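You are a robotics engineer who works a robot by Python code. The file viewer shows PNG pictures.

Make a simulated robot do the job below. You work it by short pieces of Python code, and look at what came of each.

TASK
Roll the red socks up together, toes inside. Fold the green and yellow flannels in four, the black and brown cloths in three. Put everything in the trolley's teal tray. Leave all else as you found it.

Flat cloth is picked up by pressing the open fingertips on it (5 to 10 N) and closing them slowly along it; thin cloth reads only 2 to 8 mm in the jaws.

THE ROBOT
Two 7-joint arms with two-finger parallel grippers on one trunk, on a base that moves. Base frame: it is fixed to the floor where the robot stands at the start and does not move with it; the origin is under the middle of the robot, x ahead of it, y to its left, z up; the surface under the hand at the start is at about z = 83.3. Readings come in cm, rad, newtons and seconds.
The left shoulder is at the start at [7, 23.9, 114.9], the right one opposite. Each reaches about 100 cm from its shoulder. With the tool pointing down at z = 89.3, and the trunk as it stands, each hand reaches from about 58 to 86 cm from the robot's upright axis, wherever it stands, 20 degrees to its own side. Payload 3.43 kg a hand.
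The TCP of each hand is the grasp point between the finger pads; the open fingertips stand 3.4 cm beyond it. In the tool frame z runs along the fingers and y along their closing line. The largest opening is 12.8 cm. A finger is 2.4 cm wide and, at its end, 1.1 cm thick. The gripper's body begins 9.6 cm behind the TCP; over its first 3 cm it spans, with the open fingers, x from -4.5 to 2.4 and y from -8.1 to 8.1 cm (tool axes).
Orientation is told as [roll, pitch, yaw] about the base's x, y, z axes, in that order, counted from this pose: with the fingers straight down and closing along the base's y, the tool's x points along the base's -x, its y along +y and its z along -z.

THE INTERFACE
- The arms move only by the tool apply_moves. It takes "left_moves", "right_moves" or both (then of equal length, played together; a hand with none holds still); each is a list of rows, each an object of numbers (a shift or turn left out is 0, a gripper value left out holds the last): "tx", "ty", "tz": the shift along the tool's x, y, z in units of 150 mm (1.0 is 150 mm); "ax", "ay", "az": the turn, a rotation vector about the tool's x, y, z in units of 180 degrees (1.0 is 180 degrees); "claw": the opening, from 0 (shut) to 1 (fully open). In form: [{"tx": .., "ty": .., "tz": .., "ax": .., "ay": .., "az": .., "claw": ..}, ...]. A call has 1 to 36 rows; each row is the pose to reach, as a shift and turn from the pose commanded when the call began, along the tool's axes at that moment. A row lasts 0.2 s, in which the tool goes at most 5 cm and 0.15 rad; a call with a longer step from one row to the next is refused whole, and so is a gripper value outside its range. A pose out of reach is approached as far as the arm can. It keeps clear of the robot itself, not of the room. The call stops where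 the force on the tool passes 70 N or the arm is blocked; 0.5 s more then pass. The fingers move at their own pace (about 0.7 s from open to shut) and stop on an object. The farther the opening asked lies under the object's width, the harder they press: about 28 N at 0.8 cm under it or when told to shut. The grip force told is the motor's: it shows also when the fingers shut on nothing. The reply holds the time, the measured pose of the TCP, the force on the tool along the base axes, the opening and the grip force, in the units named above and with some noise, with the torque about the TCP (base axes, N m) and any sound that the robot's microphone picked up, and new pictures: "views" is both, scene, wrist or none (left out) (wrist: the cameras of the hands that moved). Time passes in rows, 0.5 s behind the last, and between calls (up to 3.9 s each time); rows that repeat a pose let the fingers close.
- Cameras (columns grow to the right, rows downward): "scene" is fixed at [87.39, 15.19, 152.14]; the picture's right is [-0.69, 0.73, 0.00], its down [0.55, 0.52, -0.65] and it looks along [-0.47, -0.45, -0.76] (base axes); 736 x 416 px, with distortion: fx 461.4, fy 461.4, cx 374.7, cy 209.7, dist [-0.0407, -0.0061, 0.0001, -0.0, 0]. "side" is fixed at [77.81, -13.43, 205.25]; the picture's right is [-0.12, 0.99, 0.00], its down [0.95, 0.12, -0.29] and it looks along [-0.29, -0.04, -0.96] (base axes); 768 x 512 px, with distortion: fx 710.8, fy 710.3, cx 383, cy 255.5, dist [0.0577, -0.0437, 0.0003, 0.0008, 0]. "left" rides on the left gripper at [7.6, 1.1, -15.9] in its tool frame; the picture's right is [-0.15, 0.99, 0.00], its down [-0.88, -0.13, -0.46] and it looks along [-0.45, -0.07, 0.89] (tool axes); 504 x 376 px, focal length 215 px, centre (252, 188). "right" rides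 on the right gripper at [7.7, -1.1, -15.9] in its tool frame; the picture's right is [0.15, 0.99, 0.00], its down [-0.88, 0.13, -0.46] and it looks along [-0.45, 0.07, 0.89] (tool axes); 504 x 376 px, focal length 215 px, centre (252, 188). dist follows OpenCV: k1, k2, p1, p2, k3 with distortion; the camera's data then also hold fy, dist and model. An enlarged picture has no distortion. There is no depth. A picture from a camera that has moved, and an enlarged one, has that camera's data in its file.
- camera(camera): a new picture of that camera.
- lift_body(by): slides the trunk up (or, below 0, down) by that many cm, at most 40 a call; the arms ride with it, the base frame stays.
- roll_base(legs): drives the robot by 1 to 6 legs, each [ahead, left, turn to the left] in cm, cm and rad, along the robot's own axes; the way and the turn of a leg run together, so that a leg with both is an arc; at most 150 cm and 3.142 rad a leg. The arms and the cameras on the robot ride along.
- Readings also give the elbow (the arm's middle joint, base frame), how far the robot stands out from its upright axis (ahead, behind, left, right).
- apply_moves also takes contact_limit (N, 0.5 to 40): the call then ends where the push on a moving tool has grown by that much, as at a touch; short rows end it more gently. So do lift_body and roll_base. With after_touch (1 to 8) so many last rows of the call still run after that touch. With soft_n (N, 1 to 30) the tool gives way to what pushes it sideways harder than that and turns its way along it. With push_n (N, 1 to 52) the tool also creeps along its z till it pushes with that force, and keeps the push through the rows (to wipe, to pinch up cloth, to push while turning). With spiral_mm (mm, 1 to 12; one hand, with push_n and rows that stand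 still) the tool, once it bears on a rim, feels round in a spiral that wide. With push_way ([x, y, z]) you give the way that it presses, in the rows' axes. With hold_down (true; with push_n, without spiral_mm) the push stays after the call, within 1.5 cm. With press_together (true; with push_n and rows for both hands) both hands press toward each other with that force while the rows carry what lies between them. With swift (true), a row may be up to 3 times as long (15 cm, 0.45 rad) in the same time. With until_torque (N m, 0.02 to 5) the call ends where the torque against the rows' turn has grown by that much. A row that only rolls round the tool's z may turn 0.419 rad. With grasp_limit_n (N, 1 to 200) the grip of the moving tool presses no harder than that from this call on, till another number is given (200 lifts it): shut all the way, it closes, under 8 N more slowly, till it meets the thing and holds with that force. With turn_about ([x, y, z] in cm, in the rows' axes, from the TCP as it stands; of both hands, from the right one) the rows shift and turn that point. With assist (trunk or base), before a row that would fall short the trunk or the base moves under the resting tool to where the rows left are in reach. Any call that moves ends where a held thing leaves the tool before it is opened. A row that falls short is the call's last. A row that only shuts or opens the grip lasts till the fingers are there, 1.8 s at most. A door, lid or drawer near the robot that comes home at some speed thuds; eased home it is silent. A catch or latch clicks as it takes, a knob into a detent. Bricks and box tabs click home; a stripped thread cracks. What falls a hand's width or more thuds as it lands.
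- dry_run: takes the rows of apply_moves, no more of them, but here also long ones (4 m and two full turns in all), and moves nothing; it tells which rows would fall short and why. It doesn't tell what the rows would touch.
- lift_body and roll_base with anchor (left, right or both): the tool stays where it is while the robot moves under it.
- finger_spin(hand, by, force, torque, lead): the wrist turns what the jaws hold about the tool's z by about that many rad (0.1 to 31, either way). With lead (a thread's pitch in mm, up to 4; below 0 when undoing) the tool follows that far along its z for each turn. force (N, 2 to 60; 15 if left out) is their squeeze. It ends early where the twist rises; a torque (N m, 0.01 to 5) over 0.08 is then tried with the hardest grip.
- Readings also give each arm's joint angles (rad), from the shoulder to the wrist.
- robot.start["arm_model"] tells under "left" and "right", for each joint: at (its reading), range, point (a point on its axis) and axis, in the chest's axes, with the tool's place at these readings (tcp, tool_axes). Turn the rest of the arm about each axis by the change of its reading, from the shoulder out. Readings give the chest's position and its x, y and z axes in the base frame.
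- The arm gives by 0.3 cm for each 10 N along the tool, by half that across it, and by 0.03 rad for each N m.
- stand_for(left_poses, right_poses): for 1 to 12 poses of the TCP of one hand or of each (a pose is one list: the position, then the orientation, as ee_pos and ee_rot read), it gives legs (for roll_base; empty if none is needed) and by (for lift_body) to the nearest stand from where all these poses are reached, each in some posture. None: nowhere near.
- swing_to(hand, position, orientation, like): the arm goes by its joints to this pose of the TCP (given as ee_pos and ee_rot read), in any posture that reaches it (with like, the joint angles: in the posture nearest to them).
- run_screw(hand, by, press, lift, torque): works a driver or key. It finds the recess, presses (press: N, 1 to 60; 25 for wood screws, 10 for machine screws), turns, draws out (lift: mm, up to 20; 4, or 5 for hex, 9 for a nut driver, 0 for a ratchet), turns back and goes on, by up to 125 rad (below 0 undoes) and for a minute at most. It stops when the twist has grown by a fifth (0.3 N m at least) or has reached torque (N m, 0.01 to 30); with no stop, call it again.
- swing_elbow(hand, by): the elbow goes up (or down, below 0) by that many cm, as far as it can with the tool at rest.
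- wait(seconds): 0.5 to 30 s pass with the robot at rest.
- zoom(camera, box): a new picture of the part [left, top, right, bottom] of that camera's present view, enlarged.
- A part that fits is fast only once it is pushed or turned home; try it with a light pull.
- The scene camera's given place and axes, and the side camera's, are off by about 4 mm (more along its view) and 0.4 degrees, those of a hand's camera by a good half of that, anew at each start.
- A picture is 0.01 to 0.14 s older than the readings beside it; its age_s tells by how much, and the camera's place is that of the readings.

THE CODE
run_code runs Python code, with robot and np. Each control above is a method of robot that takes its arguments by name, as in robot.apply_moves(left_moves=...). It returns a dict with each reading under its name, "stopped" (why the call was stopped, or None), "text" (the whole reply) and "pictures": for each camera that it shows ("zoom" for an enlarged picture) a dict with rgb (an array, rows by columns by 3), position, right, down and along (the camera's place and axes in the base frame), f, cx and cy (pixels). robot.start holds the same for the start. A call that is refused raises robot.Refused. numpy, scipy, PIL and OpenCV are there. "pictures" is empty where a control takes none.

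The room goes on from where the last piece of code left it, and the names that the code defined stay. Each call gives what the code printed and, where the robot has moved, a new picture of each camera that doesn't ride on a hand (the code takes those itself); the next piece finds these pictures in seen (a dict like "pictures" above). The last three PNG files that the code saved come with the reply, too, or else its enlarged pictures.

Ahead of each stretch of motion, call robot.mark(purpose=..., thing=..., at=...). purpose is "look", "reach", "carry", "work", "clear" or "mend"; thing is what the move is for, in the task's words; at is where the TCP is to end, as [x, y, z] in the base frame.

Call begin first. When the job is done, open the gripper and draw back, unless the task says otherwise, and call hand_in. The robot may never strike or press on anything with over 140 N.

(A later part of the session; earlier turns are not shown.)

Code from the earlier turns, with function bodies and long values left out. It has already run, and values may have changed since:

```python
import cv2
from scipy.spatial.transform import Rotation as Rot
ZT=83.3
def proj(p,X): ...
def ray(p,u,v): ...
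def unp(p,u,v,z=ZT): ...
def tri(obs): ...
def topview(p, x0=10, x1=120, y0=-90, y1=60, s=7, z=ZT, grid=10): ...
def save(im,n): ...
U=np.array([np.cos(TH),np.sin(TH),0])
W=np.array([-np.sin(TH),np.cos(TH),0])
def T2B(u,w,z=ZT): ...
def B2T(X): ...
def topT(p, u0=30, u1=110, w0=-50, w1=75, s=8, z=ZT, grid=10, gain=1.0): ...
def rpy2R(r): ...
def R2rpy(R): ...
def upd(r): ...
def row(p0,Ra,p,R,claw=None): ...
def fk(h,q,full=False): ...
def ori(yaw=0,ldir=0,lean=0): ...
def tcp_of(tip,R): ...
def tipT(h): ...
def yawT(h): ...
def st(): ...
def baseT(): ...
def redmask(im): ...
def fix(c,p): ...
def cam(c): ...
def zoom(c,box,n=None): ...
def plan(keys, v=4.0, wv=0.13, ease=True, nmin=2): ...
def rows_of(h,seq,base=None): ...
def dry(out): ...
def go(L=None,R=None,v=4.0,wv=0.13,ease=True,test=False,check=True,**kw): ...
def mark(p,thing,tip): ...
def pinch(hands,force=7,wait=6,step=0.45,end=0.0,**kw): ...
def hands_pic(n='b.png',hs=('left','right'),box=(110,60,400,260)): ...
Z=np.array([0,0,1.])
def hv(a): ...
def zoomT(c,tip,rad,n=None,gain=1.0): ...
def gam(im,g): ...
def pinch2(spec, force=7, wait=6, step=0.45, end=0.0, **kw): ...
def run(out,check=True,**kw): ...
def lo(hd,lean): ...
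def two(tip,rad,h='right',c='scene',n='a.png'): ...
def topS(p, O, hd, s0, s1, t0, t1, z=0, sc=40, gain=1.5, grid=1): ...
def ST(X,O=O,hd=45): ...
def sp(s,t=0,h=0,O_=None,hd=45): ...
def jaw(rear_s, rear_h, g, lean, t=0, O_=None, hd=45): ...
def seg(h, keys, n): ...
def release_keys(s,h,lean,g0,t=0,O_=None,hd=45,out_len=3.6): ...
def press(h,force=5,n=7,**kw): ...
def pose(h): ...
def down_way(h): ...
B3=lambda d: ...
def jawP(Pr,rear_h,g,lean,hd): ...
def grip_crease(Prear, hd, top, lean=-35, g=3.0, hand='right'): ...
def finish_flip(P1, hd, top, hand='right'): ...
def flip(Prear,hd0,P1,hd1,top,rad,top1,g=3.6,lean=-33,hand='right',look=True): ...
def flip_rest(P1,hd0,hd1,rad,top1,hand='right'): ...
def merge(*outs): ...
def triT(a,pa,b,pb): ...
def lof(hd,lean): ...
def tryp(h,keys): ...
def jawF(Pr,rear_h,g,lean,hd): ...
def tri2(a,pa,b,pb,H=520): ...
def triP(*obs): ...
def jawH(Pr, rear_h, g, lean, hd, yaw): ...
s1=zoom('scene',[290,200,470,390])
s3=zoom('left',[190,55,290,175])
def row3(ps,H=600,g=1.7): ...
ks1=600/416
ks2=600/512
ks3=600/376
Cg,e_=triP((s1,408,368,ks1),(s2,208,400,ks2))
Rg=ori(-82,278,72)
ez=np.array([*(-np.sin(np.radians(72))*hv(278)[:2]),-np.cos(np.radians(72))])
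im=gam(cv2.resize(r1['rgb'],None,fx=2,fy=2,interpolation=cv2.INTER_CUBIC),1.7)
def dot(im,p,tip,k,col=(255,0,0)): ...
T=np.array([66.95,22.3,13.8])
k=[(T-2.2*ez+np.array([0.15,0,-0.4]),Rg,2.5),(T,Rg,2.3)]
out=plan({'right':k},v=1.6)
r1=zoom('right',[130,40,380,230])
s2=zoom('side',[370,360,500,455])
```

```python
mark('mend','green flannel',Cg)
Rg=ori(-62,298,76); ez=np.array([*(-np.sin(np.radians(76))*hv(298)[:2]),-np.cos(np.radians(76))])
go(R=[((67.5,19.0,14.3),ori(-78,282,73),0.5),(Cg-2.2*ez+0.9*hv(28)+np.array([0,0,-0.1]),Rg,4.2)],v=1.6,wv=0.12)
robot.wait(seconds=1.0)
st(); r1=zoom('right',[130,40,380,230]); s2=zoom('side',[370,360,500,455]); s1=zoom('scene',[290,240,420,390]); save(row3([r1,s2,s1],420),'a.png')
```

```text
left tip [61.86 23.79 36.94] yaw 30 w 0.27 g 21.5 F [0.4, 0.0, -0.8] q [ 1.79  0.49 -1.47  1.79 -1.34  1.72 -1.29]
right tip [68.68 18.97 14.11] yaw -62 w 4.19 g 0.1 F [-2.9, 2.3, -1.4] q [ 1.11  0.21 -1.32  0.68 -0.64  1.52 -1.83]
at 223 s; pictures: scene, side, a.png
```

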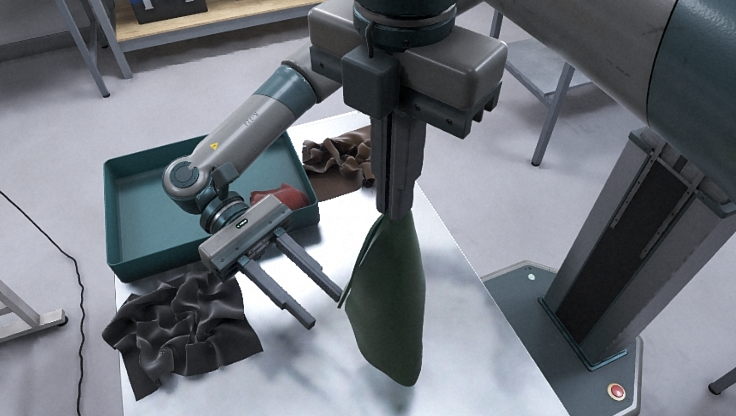

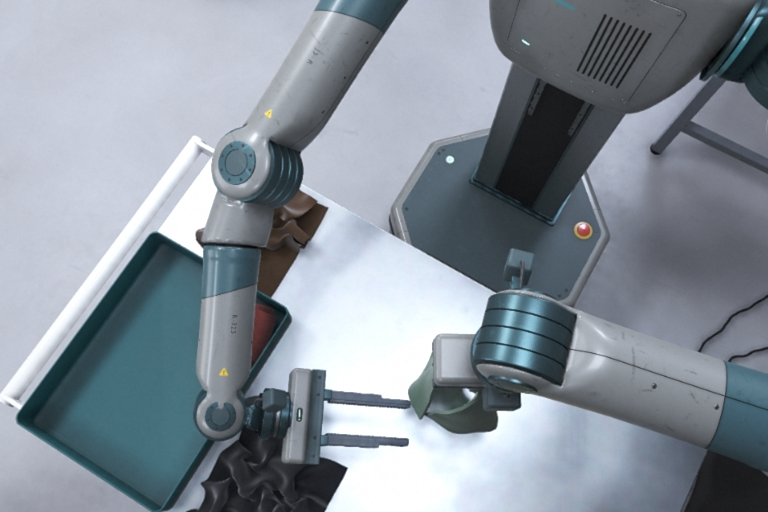

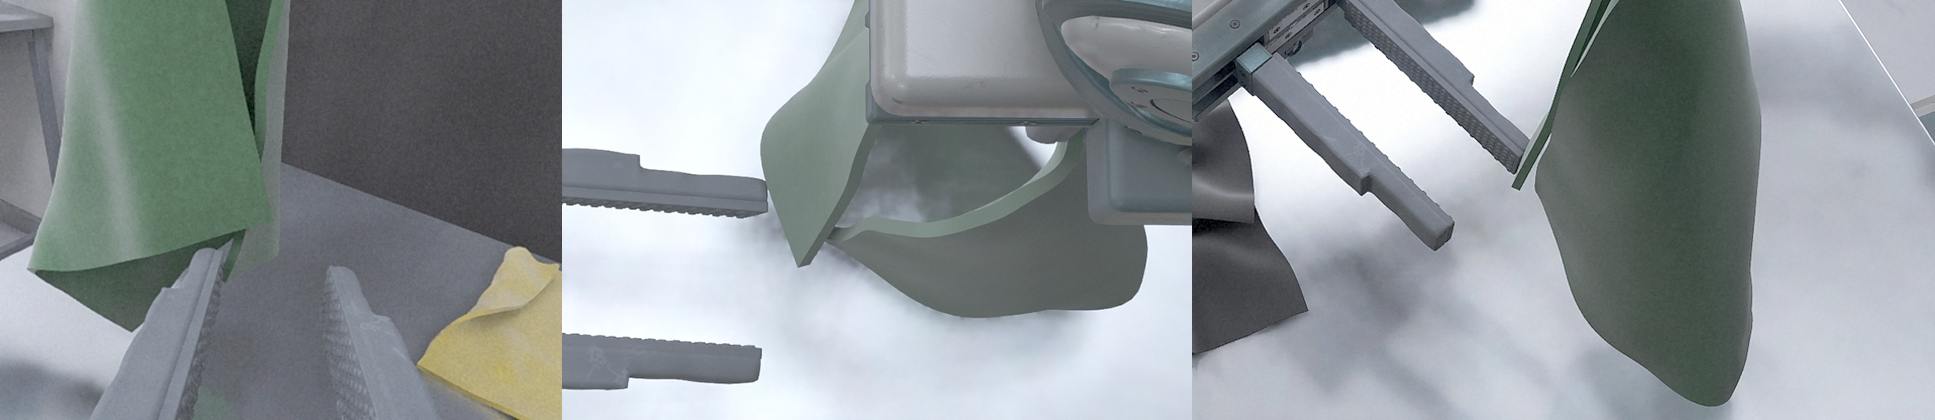

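```python
r1=zoom('right',[190,100,300,200]); s2=zoom('side',[400,385,470,445]); s1=zoom('scene',[315,270,385,340])
save(row3([r1],600),'a.png'); save(row3([s2],600),'b.png'); save(row3([s1],600),'c.png')
```

```text
at 225 s; pictures: a.png, b.png, c.png
```

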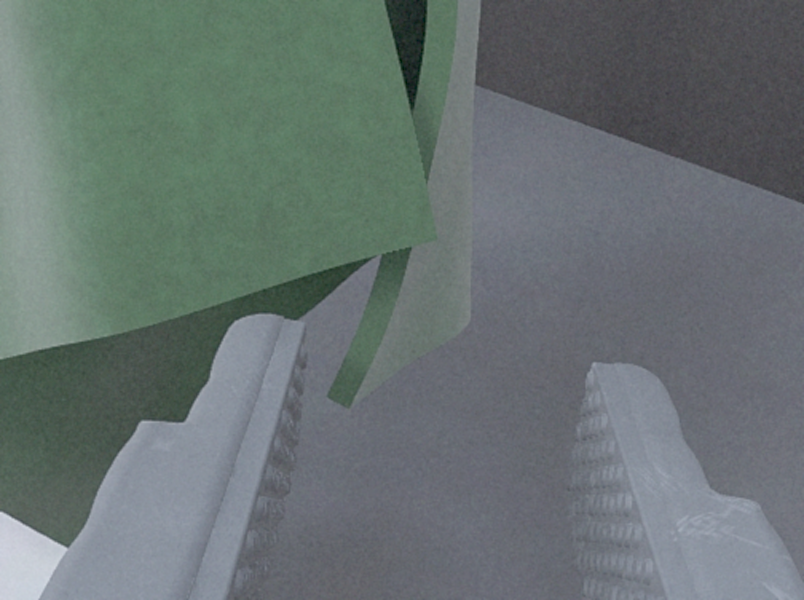

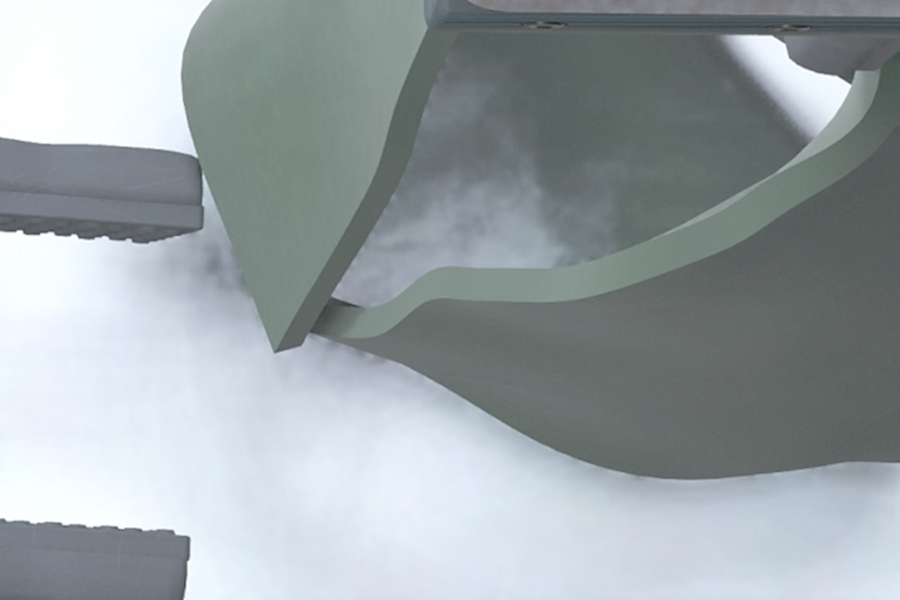

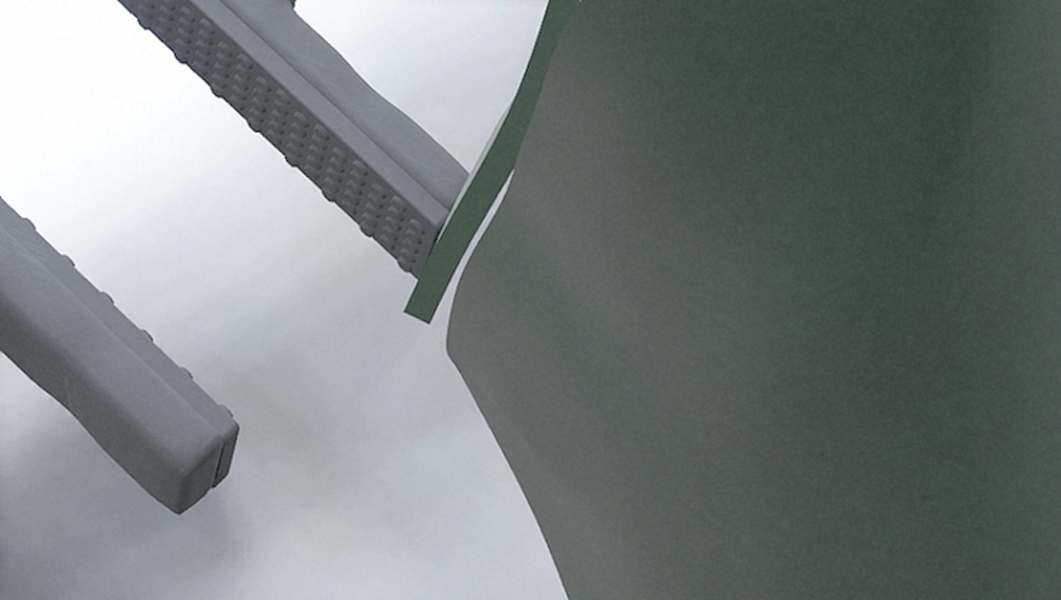

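```python
C1,e1=triP((r1,340,403,ks3),(s1,448,353,ks1)); C2,e2=triP((r1,436,240,ks3),(s1,406,313,ks1),(s2,277,352,ks2))
def intool(h,t):
    p,R=pose(h); return R.T@(T2B(t[0],t[1],ZT+t[2])-p)-np.array([0,0,3.4])
print(C1,e1,intool('right',C1)); print(C2,e2,intool('right',C2))
for uv in [(300,278),(200,308),(100,338)]:
    # lower edge of the outer wing: on the vertical plane through its plan line
    d=ray(r1,uv[0]/ks3,uv[1]/ks3); A=T2B(*C2[:2]); Bq=unp(s2,195/ks2,140/ks2,ZT+15); nn=np.cross(Bq-A,Z); nn[2]=0
    X=r1['position']+d*((A-r1['position'])@nn)/(d@nn); t=B2T(X); t[2]-=ZT; print(t,intool('right',t))
```

```text
[66.56 19.27 13.14] [0.04 0.04] [-0.65 -1.73  1.44]
[67.35 20.14 16.31] [0.17 0.07 0.11] [ 2.53 -0.64  1.07]
[66.01 18.62 15.65] [ 1.71 -2.52  0.53]
[64.98 17.45 15.2 ] [ 1.14 -3.98  0.09]
[63.97 16.3  14.77] [ 0.59 -5.41 -0.33]
at 225 s; pictures: none, as the robot has not moved
```

```python
def toolvec(h,v):
    R=pose(h)[1]; d=R@np.array(v,float); return np.array([d@U,d@W,d[2]])
t0=tipT('right'); Rg=pose('right')[1]
T=t0+toolvec('right',[-0.2,-0.7,3.9])
k=[(t0+toolvec('right',[-0.3,-0.7,0.8]),Rg,4.2),(T,Rg,4.2)]
out=plan({'right':k},v=1.3); out['right']+=seg('right',[k[-1],(T+toolvec('right',[0,-0.3,0]),Rg,0.6),(T+toolvec('right',[0,-0.3,0]),Rg,0),(T+toolvec('right',[0,-0.3,0]),Rg,0)],[3,1,1]); run(out); st()
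r1=zoom('right',[130,40,380,230]); s2=zoom('side',[370,360,500,455]); save(row3([r1,s2],520),'a.png')
```

```text
left tip [61.88 23.81 36.92] yaw 30 w 0.27 g 21.5 F [0.2, -0.2, -0.4] q [ 1.79  0.49 -1.47  1.79 -1.34  1.72 -1.29]
right tip [66.01 21.84 12.99] yaw -62 w 0.3 g 28.1 F [-1.9, 1.9, -1.4] q [ 1.06  0.24 -1.32  0.83 -0.66  1.41 -1.79]
at 228 s; pictures: scene, side, a.png
```

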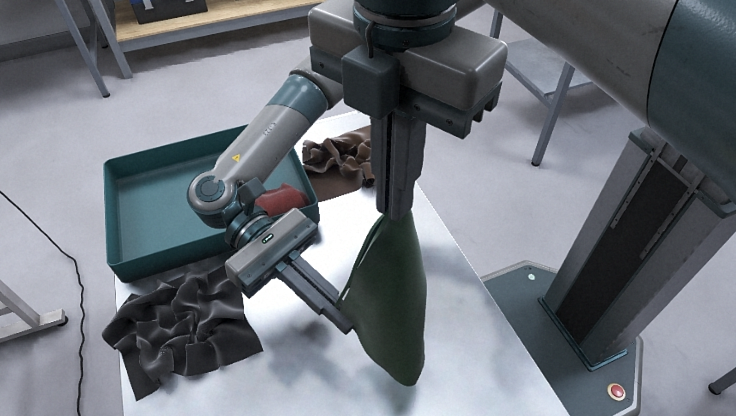

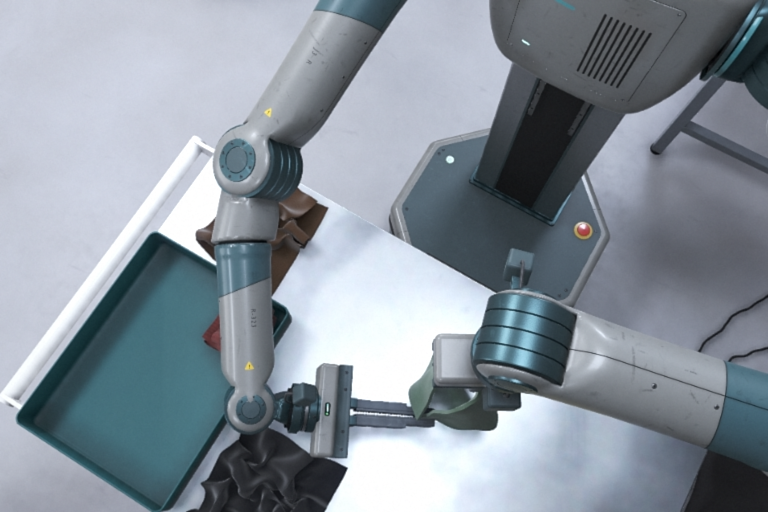

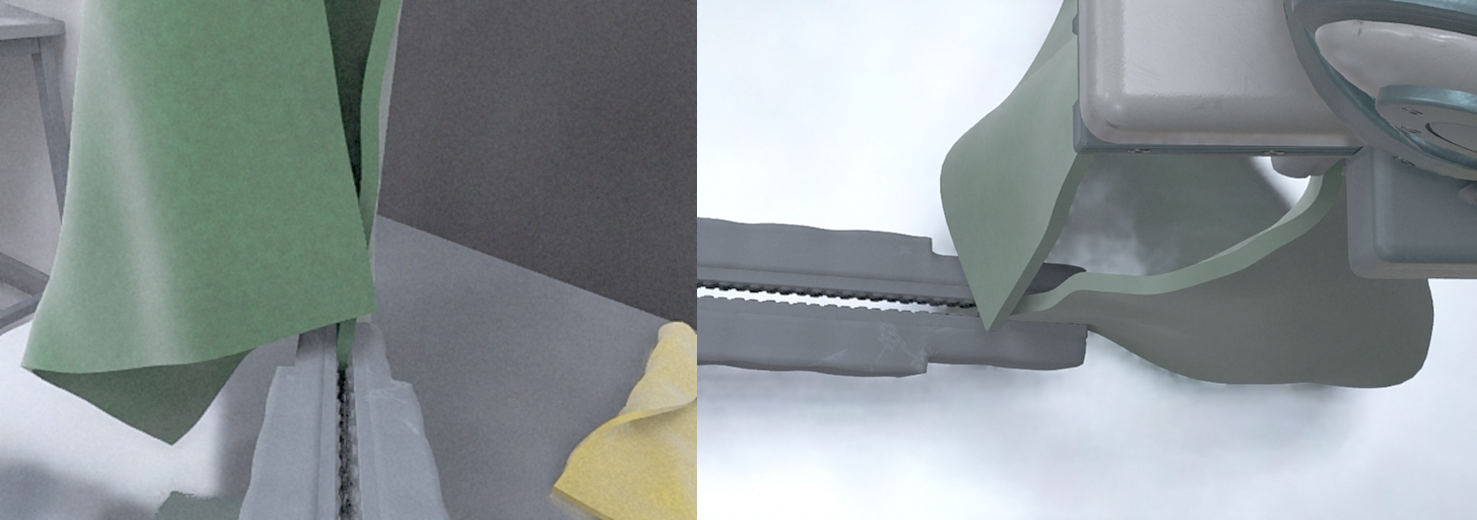

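```python
mark('work','green flannel',(63,12,30))
M=np.array([60,23,0.]); ed=hv(110); half=11.6
L=[((60.5,26,35.5),ori(0,150,8),0),((58,31,32.5),ori(-30,135,20),0),(M+half*ed+30*Z,ori(-48,125,28),0)]
R=[((68.5,19,16),ori(-62,298,62),0),((67.5,14.5,23),ori(-65,295,45),0),(M-half*ed+30*Z,ori(-70,290,32),0)]
o=go(L=L,R=R,v=2.5,wv=0.11,test=True)
print('max span',max(np.linalg.norm(a[0]+3.4*a[1][:,2]-b[0]-3.4*b[1][:,2]) for a,b in zip(o['left'],o['right'])),np.linalg.norm(tipT('left')-tipT('right')))
run(o); st(); hands_pic('b.png',box=(0,0,504,376))
```

```text
15 every row is in reach
max span 24.065979546392974 24.36736426593621
left tip [56.   33.84 30.02] yaw -48 w 0.27 g 21.2 F [-0.4, -2.1, 1.8] q [ 1.5   1.09 -1.33  2.33 -1.61  1.25 -2.72]
right tip [63.96 12.11 30.11] yaw -70 w 0.3 g 27.5 F [-1.2, 1.7, -1.3] q [ 1.69  0.55 -1.64  1.64 -1.04  1.2  -0.92]
at 232 s; pictures: scene, side, b.png
```

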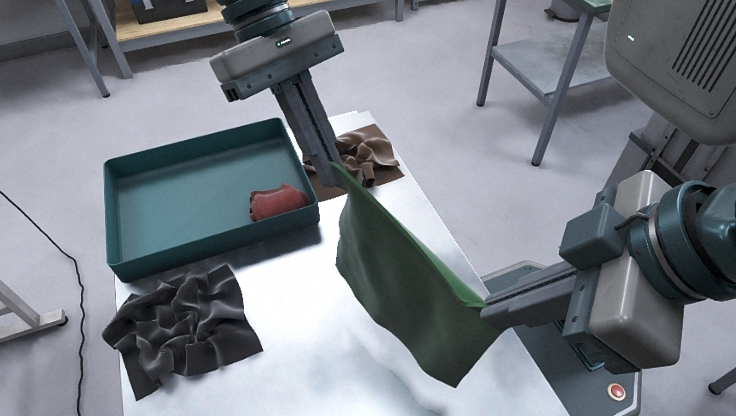

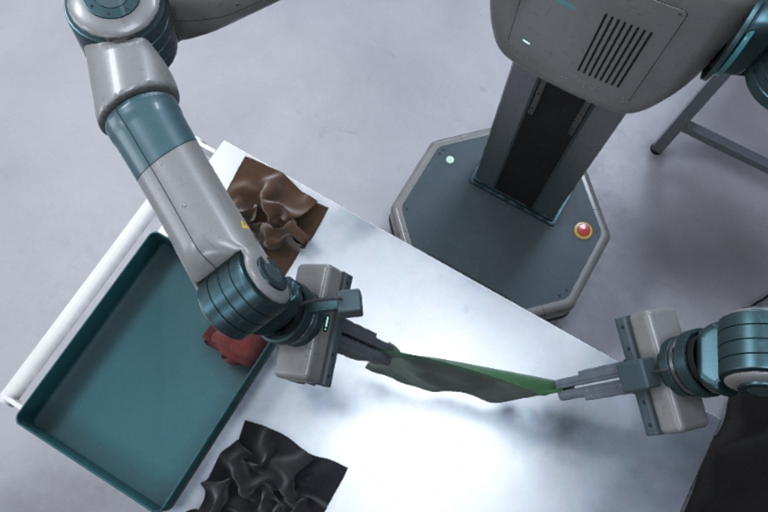

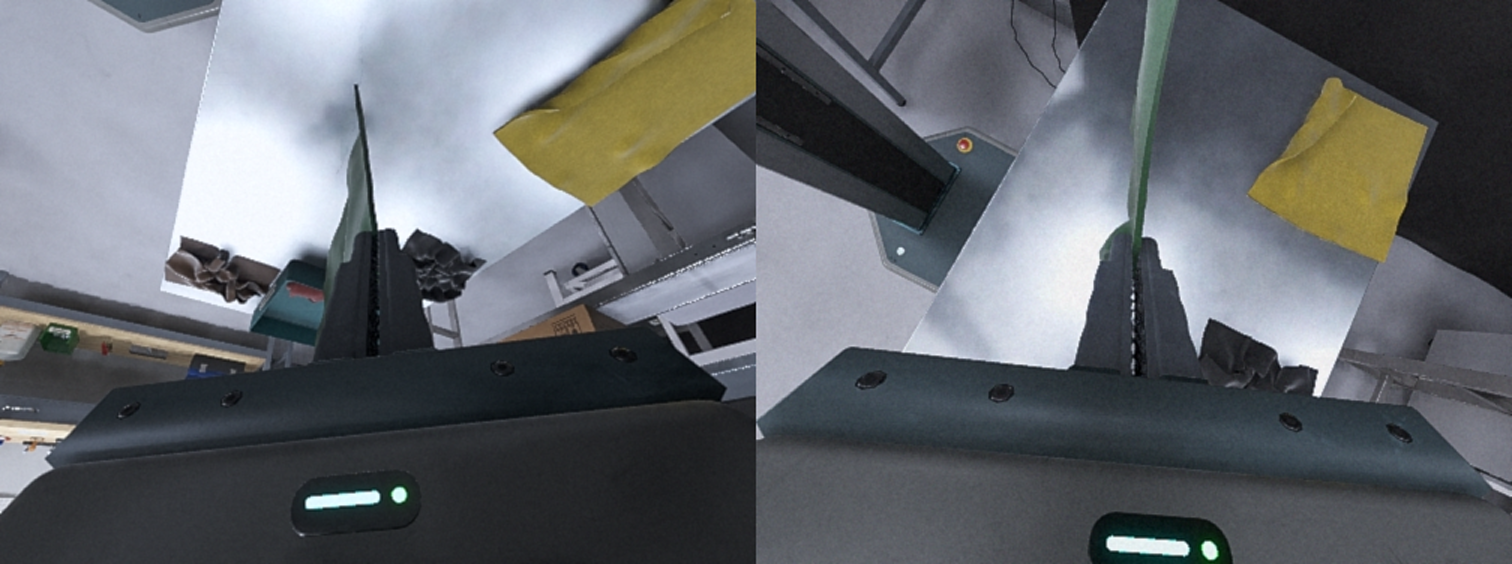

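```python
s1=zoom('scene',[300,130,530,410]); s2=zoom('side',[340,320,600,430]); l1=zoom('left',[170,30,320,190]); r1=zoom('right',[180,60,330,220])
save(row3([s1],700,1.5),'a.png'); save(row3([s2],600,1.5),'b.png'); save(row3([l1,r1],600,1.5),'c.png')
```

```text
at 233 s; pictures: a.png, b.png, c.png
```

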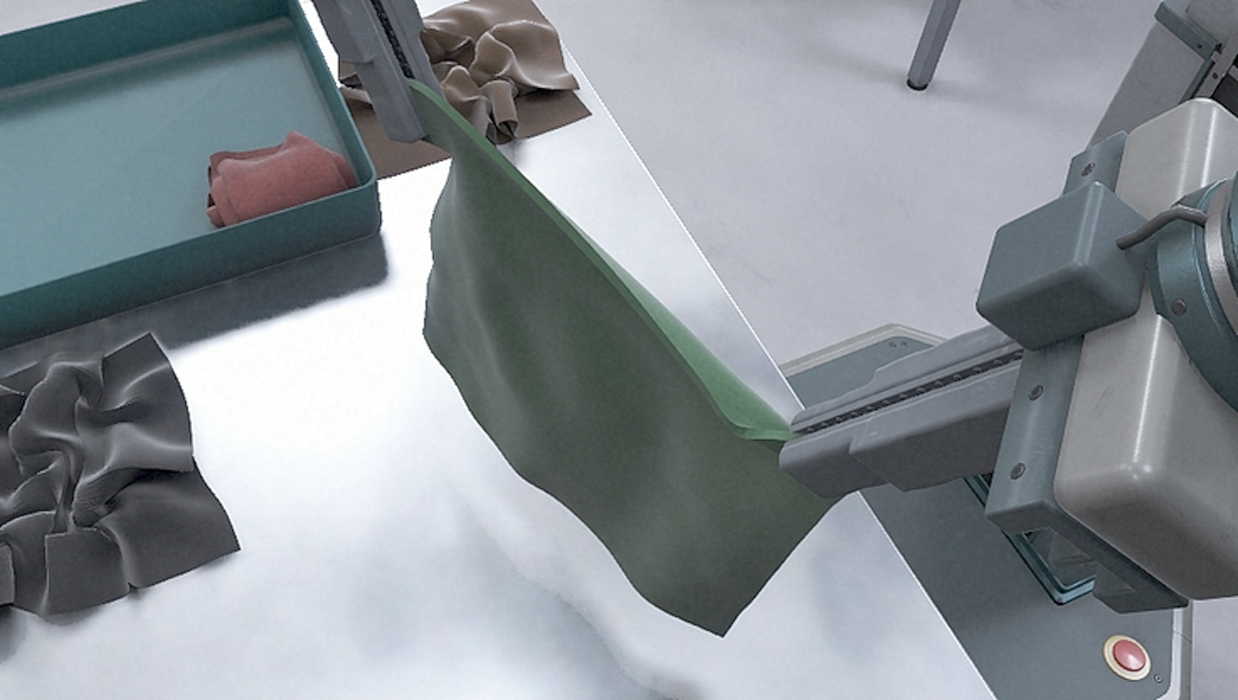

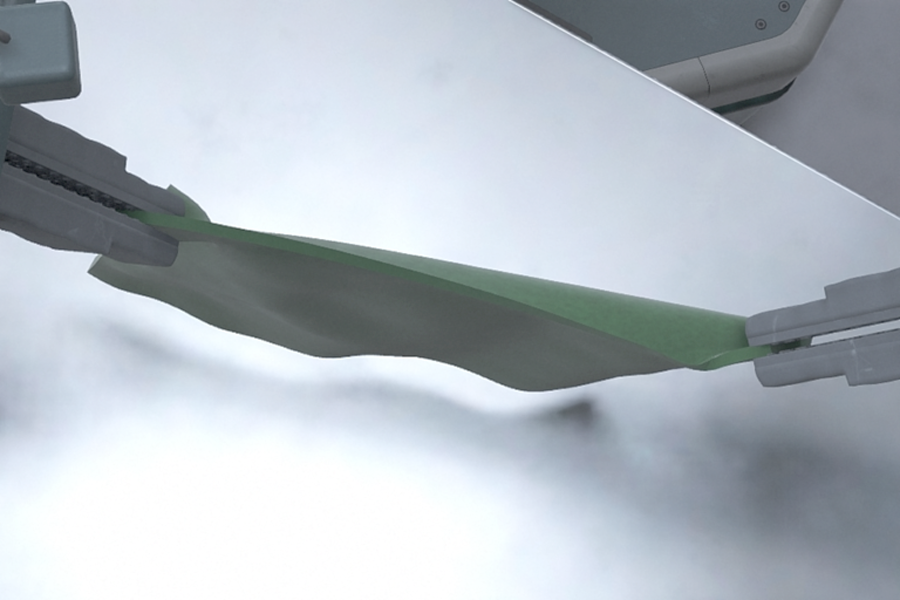

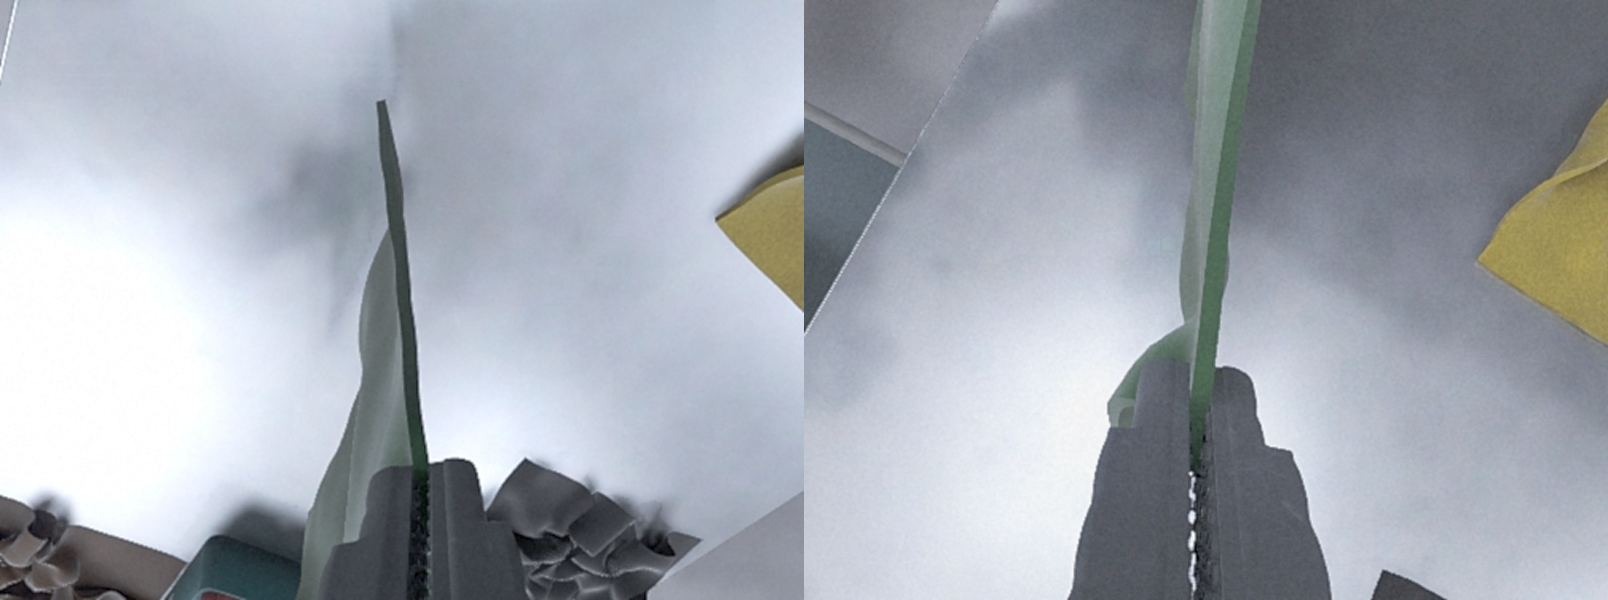

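```python
print('BL',triP((s1,724,636,700/416),(l1,382,101,ks3)))
print('BR',triP((s1,423,333,700/416),(s2,93,265,ks2)))
print('TR',triP((s1,410,80,700/416),(s2,133,213,ks2)))
```

```text
BL (array([54.83, 32.4 ,  6.14]), array([0.07, 0.07]))
BR (array([63.49,  8.96,  8.72]), array([0.17, 0.17]))
TR (array([63.61, 11.46, 32.69]), array([0.01, 0.01]))
at 233 s; pictures: none, as the robot has not moved
```

```python
class Edge:
    # two hands hold one edge; d runs along hd from the point F0, ed is the edge's direction (toward the left hand)
    def __init__(s,F0,hd,half,b,Rh):
        s.F0=np.array([F0[0],F0[1],0.]); s.hd=hd; s.half=half; s.b=b; s.Rh=Rh
    def key(s,h,d,z,psi,pitch,g=0,dw=0,shift=0):
        e=hv(s.hd); ed=hv(s.hd+90); sg=1 if h=='left' else -1; a=np.radians(psi)
        tip=s.F0+d*e+z*Z+(sg*(s.half+dw)+shift)*ed+s.b[h]*(np.sin(a)*e-np.cos(a)*Z)
        eb=e[0]*U+e[1]*W
        R=Rot.from_rotvec(np.cross(Z,-eb)*np.radians(pitch)).as_matrix()@s.Rh[h]
        return (tip,R,g)
    def keys(s,lst): return {h:[s.key(h,*x) for x in lst] for h in('left','right')}
E=Edge((56,22.5),20,11.55,{'left':1.3,'right':2.6},{'left':ori(-50,122,26),'right':ori(-70,290,34)})
mark('work','green flannel',(68,27,13))
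K=E.keys([(0.5,25.5,0,0),(4,20.8,-5,-3),(9,16.2,-8,-6),(13.2,12.8,-5,-4)])
K2=E.keys([(10.3,12.3,10,10),(5.8,10.4,35,28),(2,6.3,62,42),(0.2,2.2,85,45)])
o=plan({h:K[h]+K2[h] for h in K},v=2.2); print(dry(o))
run(plan(K,v=2.2)); st(); hands_pic('b.png',box=(0,0,504,376))
s2=zoomT('side',(60,23,0),22); s1=zoomT('scene',(60,23,0),22)
save(np.hstack([topT(p,44,76,4,44,s=20,grid=5,z=ZT+0.5,gain=1.4) for p in (s1,s2)]),'a.png')
```

```text
left hand would fall short: row 10, 11, 12, 13, 18, 19, 20, 21, 22 (row 10: joint 7 at its end (1 is at the shoulder); short by 0.8 cm and 0.0 rad; another posture of the arm reaches the last pose; with assist the robot looks for a place from which the rows are in reach)
Traceback (most recent call last):
  File "code66", line 18, in <module>
    run(plan(K,v=2.2)); st(); hands_pic('b.png',box=(0,0,504,376))
    ~~~^^^^^^^^^^^^^^^
  File "code16", line 5, in run
    if 'fall short' in t: raise RuntimeError('DRY: '+t)
                          ^^^^^^^^^^^^^^^^^^^^^^^^^^^^^
RuntimeError: DRY: left hand would fall short: row 11, 12, 13, 14 (row 11: joint 7 at its end (1 is at the shoulder); short by 1.8 cm and 0.0 rad; another posture of the arm reaches the last pose; with assist the robot looks for a place from which the rows are in reach)
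at 233 s; pictures: scene, side
```

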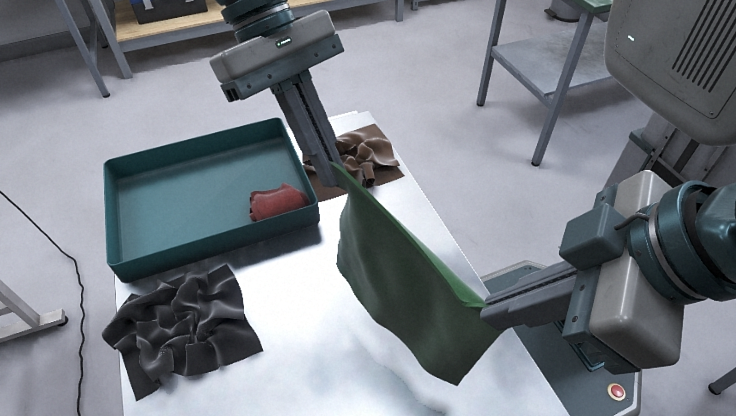

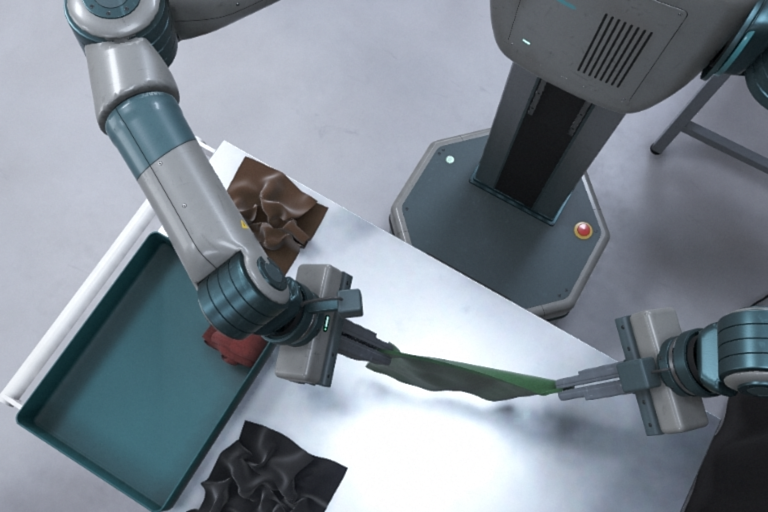

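```python
P1s=[(0.5,25.5,0,0),(4,20.8,-5,-3),(9,16.2,-8,-4),(13.2,12.8,-5,0)]; P2s=[(10.3,12.3,10,10),(5.8,10.4,35,28),(2,6.3,62,40),(0.2,2.2,85,43)]
for hd,F0,yl,ll in [(25,(55,20),-42,20),(25,(55,20),-32,20),(30,(55,19),-36,20),(30,(54,16),-40,18),(30,(55,19),-25,20)]:
    E=Edge(F0,hd,11.55,{'left':1.3,'right':2.6},{'left':ori(yl,hd+95,ll),'right':ori(hd-90,hd+270,34)})
    print(hd,F0,yl,ll,dry(plan(E.keys(P1s+P2s),v=2.2))[:150])
```

```text
25 (55, 20) -42 20 left hand would fall short: row 18, 19, 20, 21, 22 (row 18: joint 5 at its end (1 is at the shoulder); short by 1.0 cm and 0.035 rad; another posture 
25 (55, 20) -32 20 left hand would fall short: row 18, 19, 20, 21, 22 (row 18: joint 5 at its end (1 is at the shoulder); short by 1.0 cm and 0.035 rad; another posture 
30 (55, 19) -36 20 left hand would fall short: row 18, 19, 20, 21, 22 (row 18: joint 5 at its end (1 is at the shoulder); short by 0.9 cm and 0.035 rad; another posture 
30 (54, 16) -40 18 every row is in reach
30 (55, 19) -25 20 left hand would fall short: row 18, 19, 20, 21, 22 (row 18: joint 5 at its end (1 is at the shoulder); short by 0.9 cm and 0.035 rad; another posture
at 233 s; pictures: scene, side
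```

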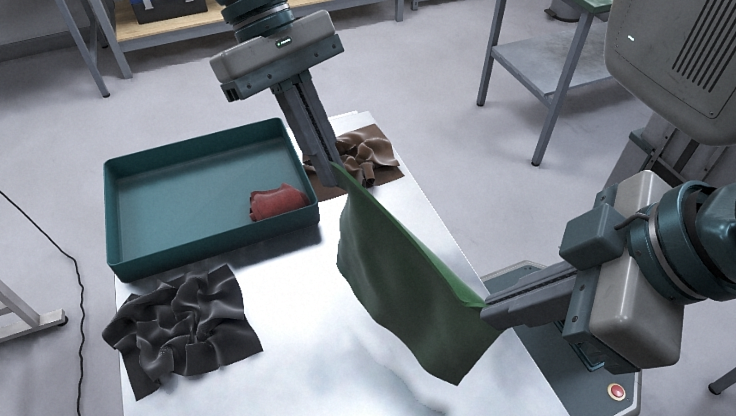

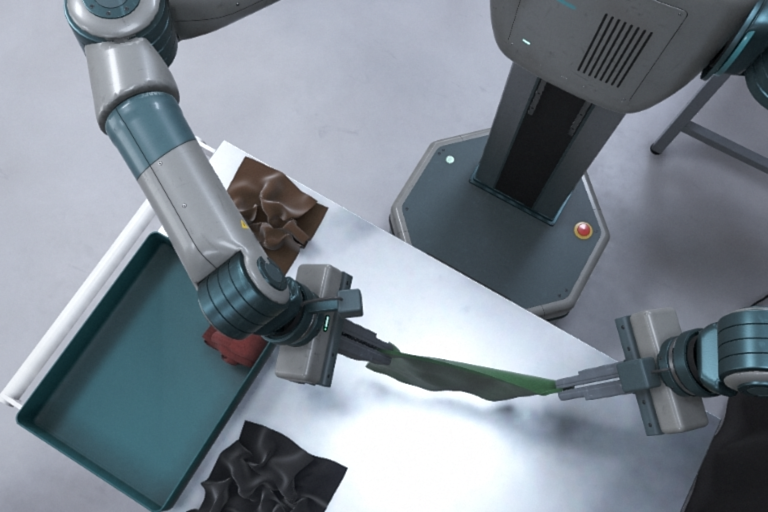

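```python
E=Edge((54,16),30,11.55,{'left':1.3,'right':2.6},{'left':ori(-40,125,18),'right':ori(-60,300,34)})
mark('work','green flannel',E.key('right',13.2,12.8,0,0)[0])
run(plan(E.keys(P1s),v=2.2)); st(); hands_pic('b.png',box=(0,0,504,376))
s2=zoomT('side',(58,18,0),22); s1=zoomT('scene',(58,18,0),22)
save(np.hstack([topS(p,E.F0,30,-6,22,-18,18,z=0.5,sc=22) for p in (s1,s2)]),'a.png')
```

```text
left tip [59.47 32.6  11.53] yaw -41 w 0.27 g 22.0 F [-0.6, -2.1, 1.4] q [ 1.28  0.9  -1.54  2.11 -1.91  1.19 -2.62]
right tip [71.14 12.51 10.24] yaw -60 w 0.3 g 27.7 F [-2.0, 2.0, -0.4] q [ 1.36  0.35 -1.64  1.1  -1.08  1.24 -1.48]
at 237 s; pictures: scene, side, b.png, a.png
```

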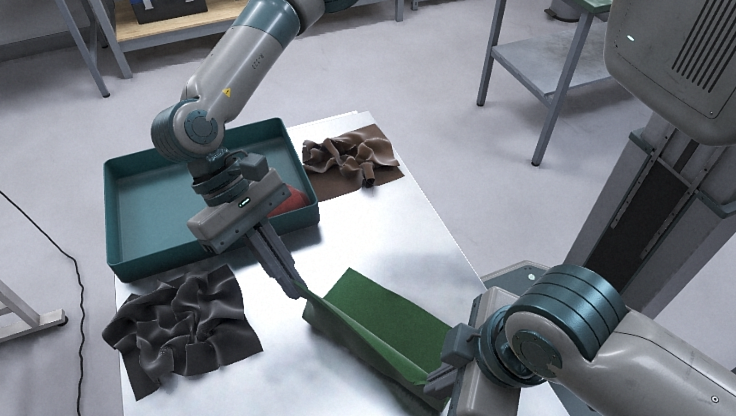

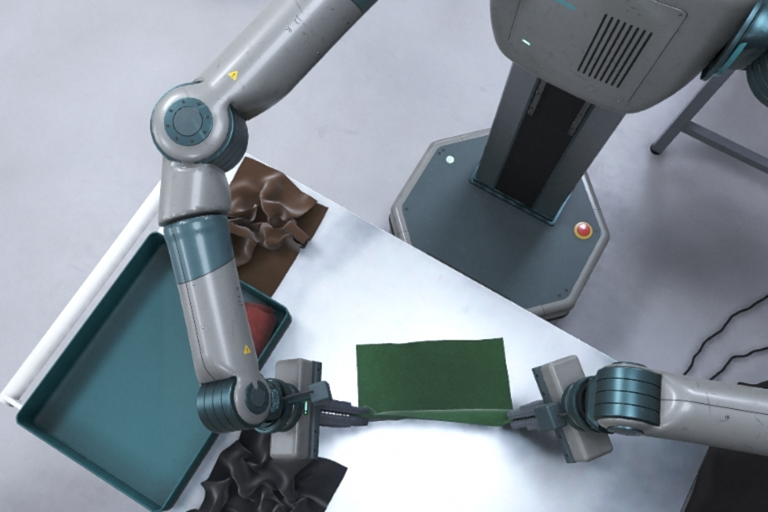

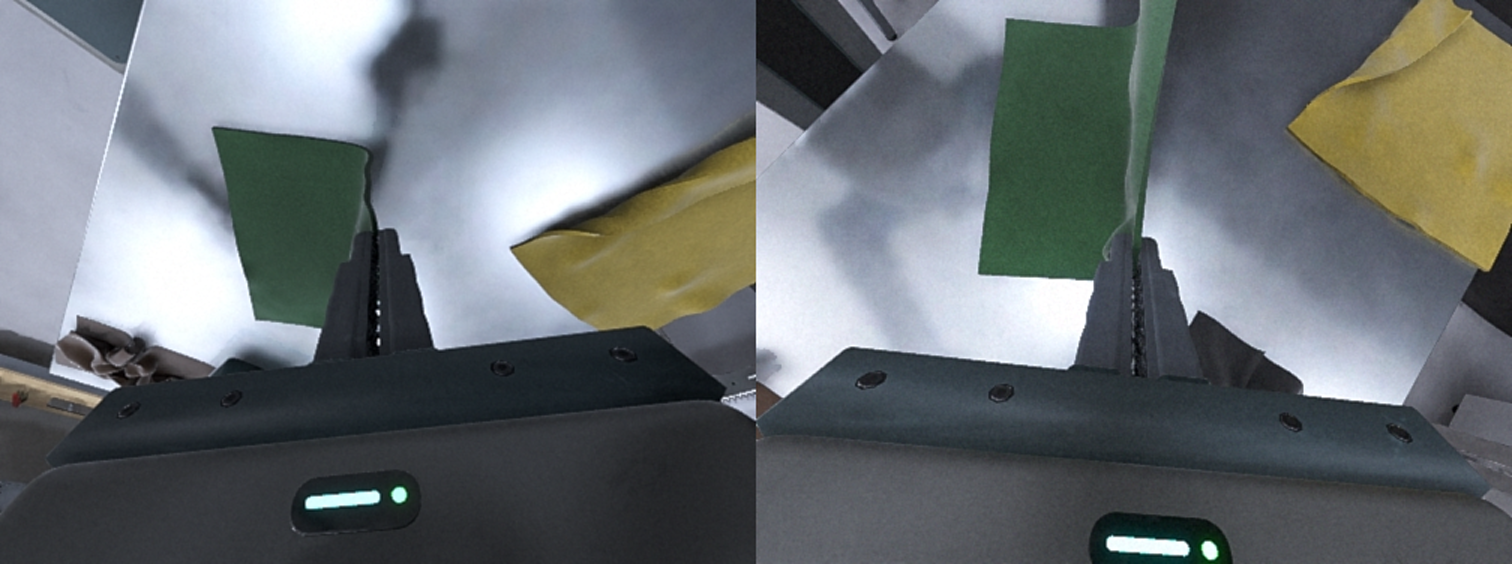

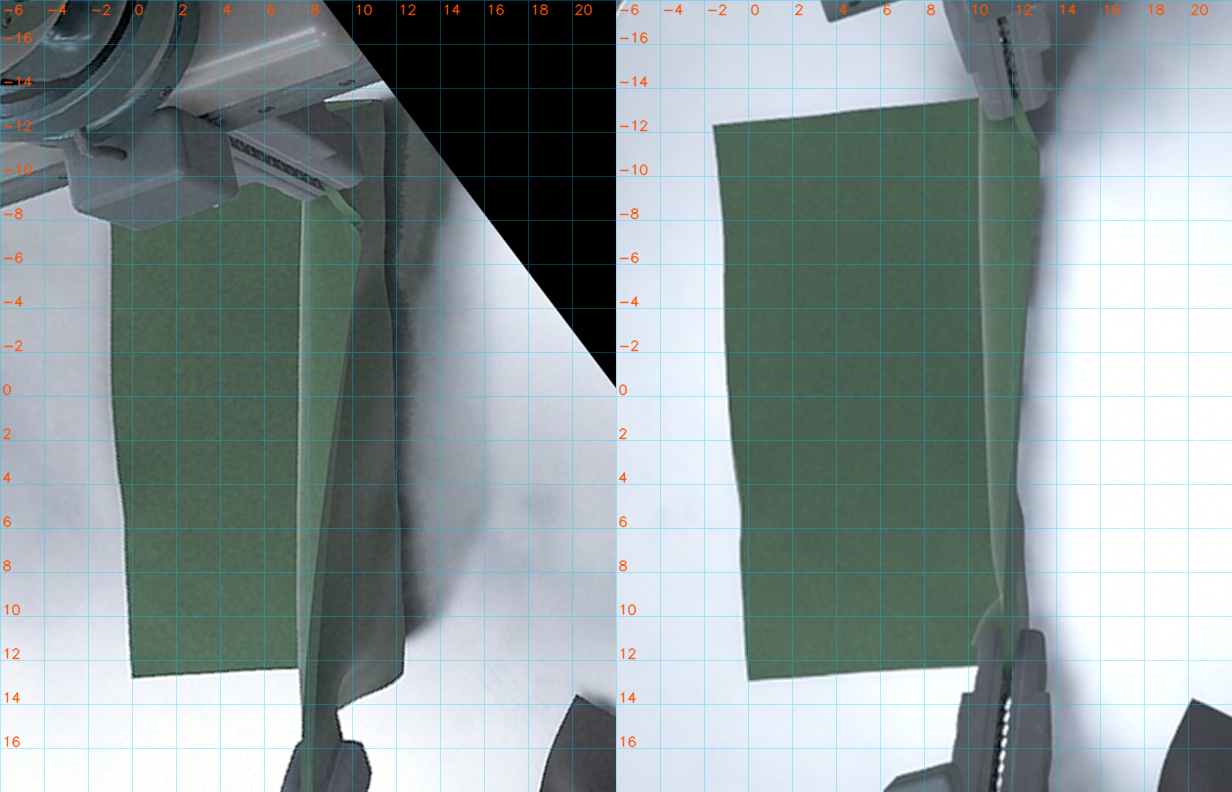

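```python
F0=E.F0-0.75*hv(30)+0.25*hv(-60)
E=Edge(F0,33.4,11.5,{'left':1.3,'right':2.5},{'left':ori(-40,125,20),'right':ori(-58,303,34)})
mark('work','green flannel',E.key('right',0,2,85,43)[0])
P2s=[(10.6,12.5,10,10),(6.0,10.6,35,27),(2,6.4,62,38),(0.0,2.0,85,41)]
run(plan(E.keys(P2s),v=2.0)); st(); hands_pic('b.png',box=(0,0,504,376))
s2=zoomT('side',(58,18,0),20); s1=zoomT('scene',(58,18,0),20)
save(np.hstack([topS(p,E.F0,33.4,-6,18,-17,17,z=1.0,sc=26) for p in (s1,s2)]),'a.png')
```

```text
left tip [48.28 25.72  1.75] yaw -38 w 0.27 g 21.2 F [-0.7, -1.3, 0.7] q [ 1.35  0.12 -2.55  2.37 -2.87  1.86 -1.36]
right tip [61.89  7.13  1.75] yaw -58 w 0.3 g 28.0 F [-1.9, 1.1, -0.1] q [ 1.    0.8  -1.59  1.73 -1.36  0.45 -1.85]
at 241 s; pictures: scene, side, b.png, a.png
```

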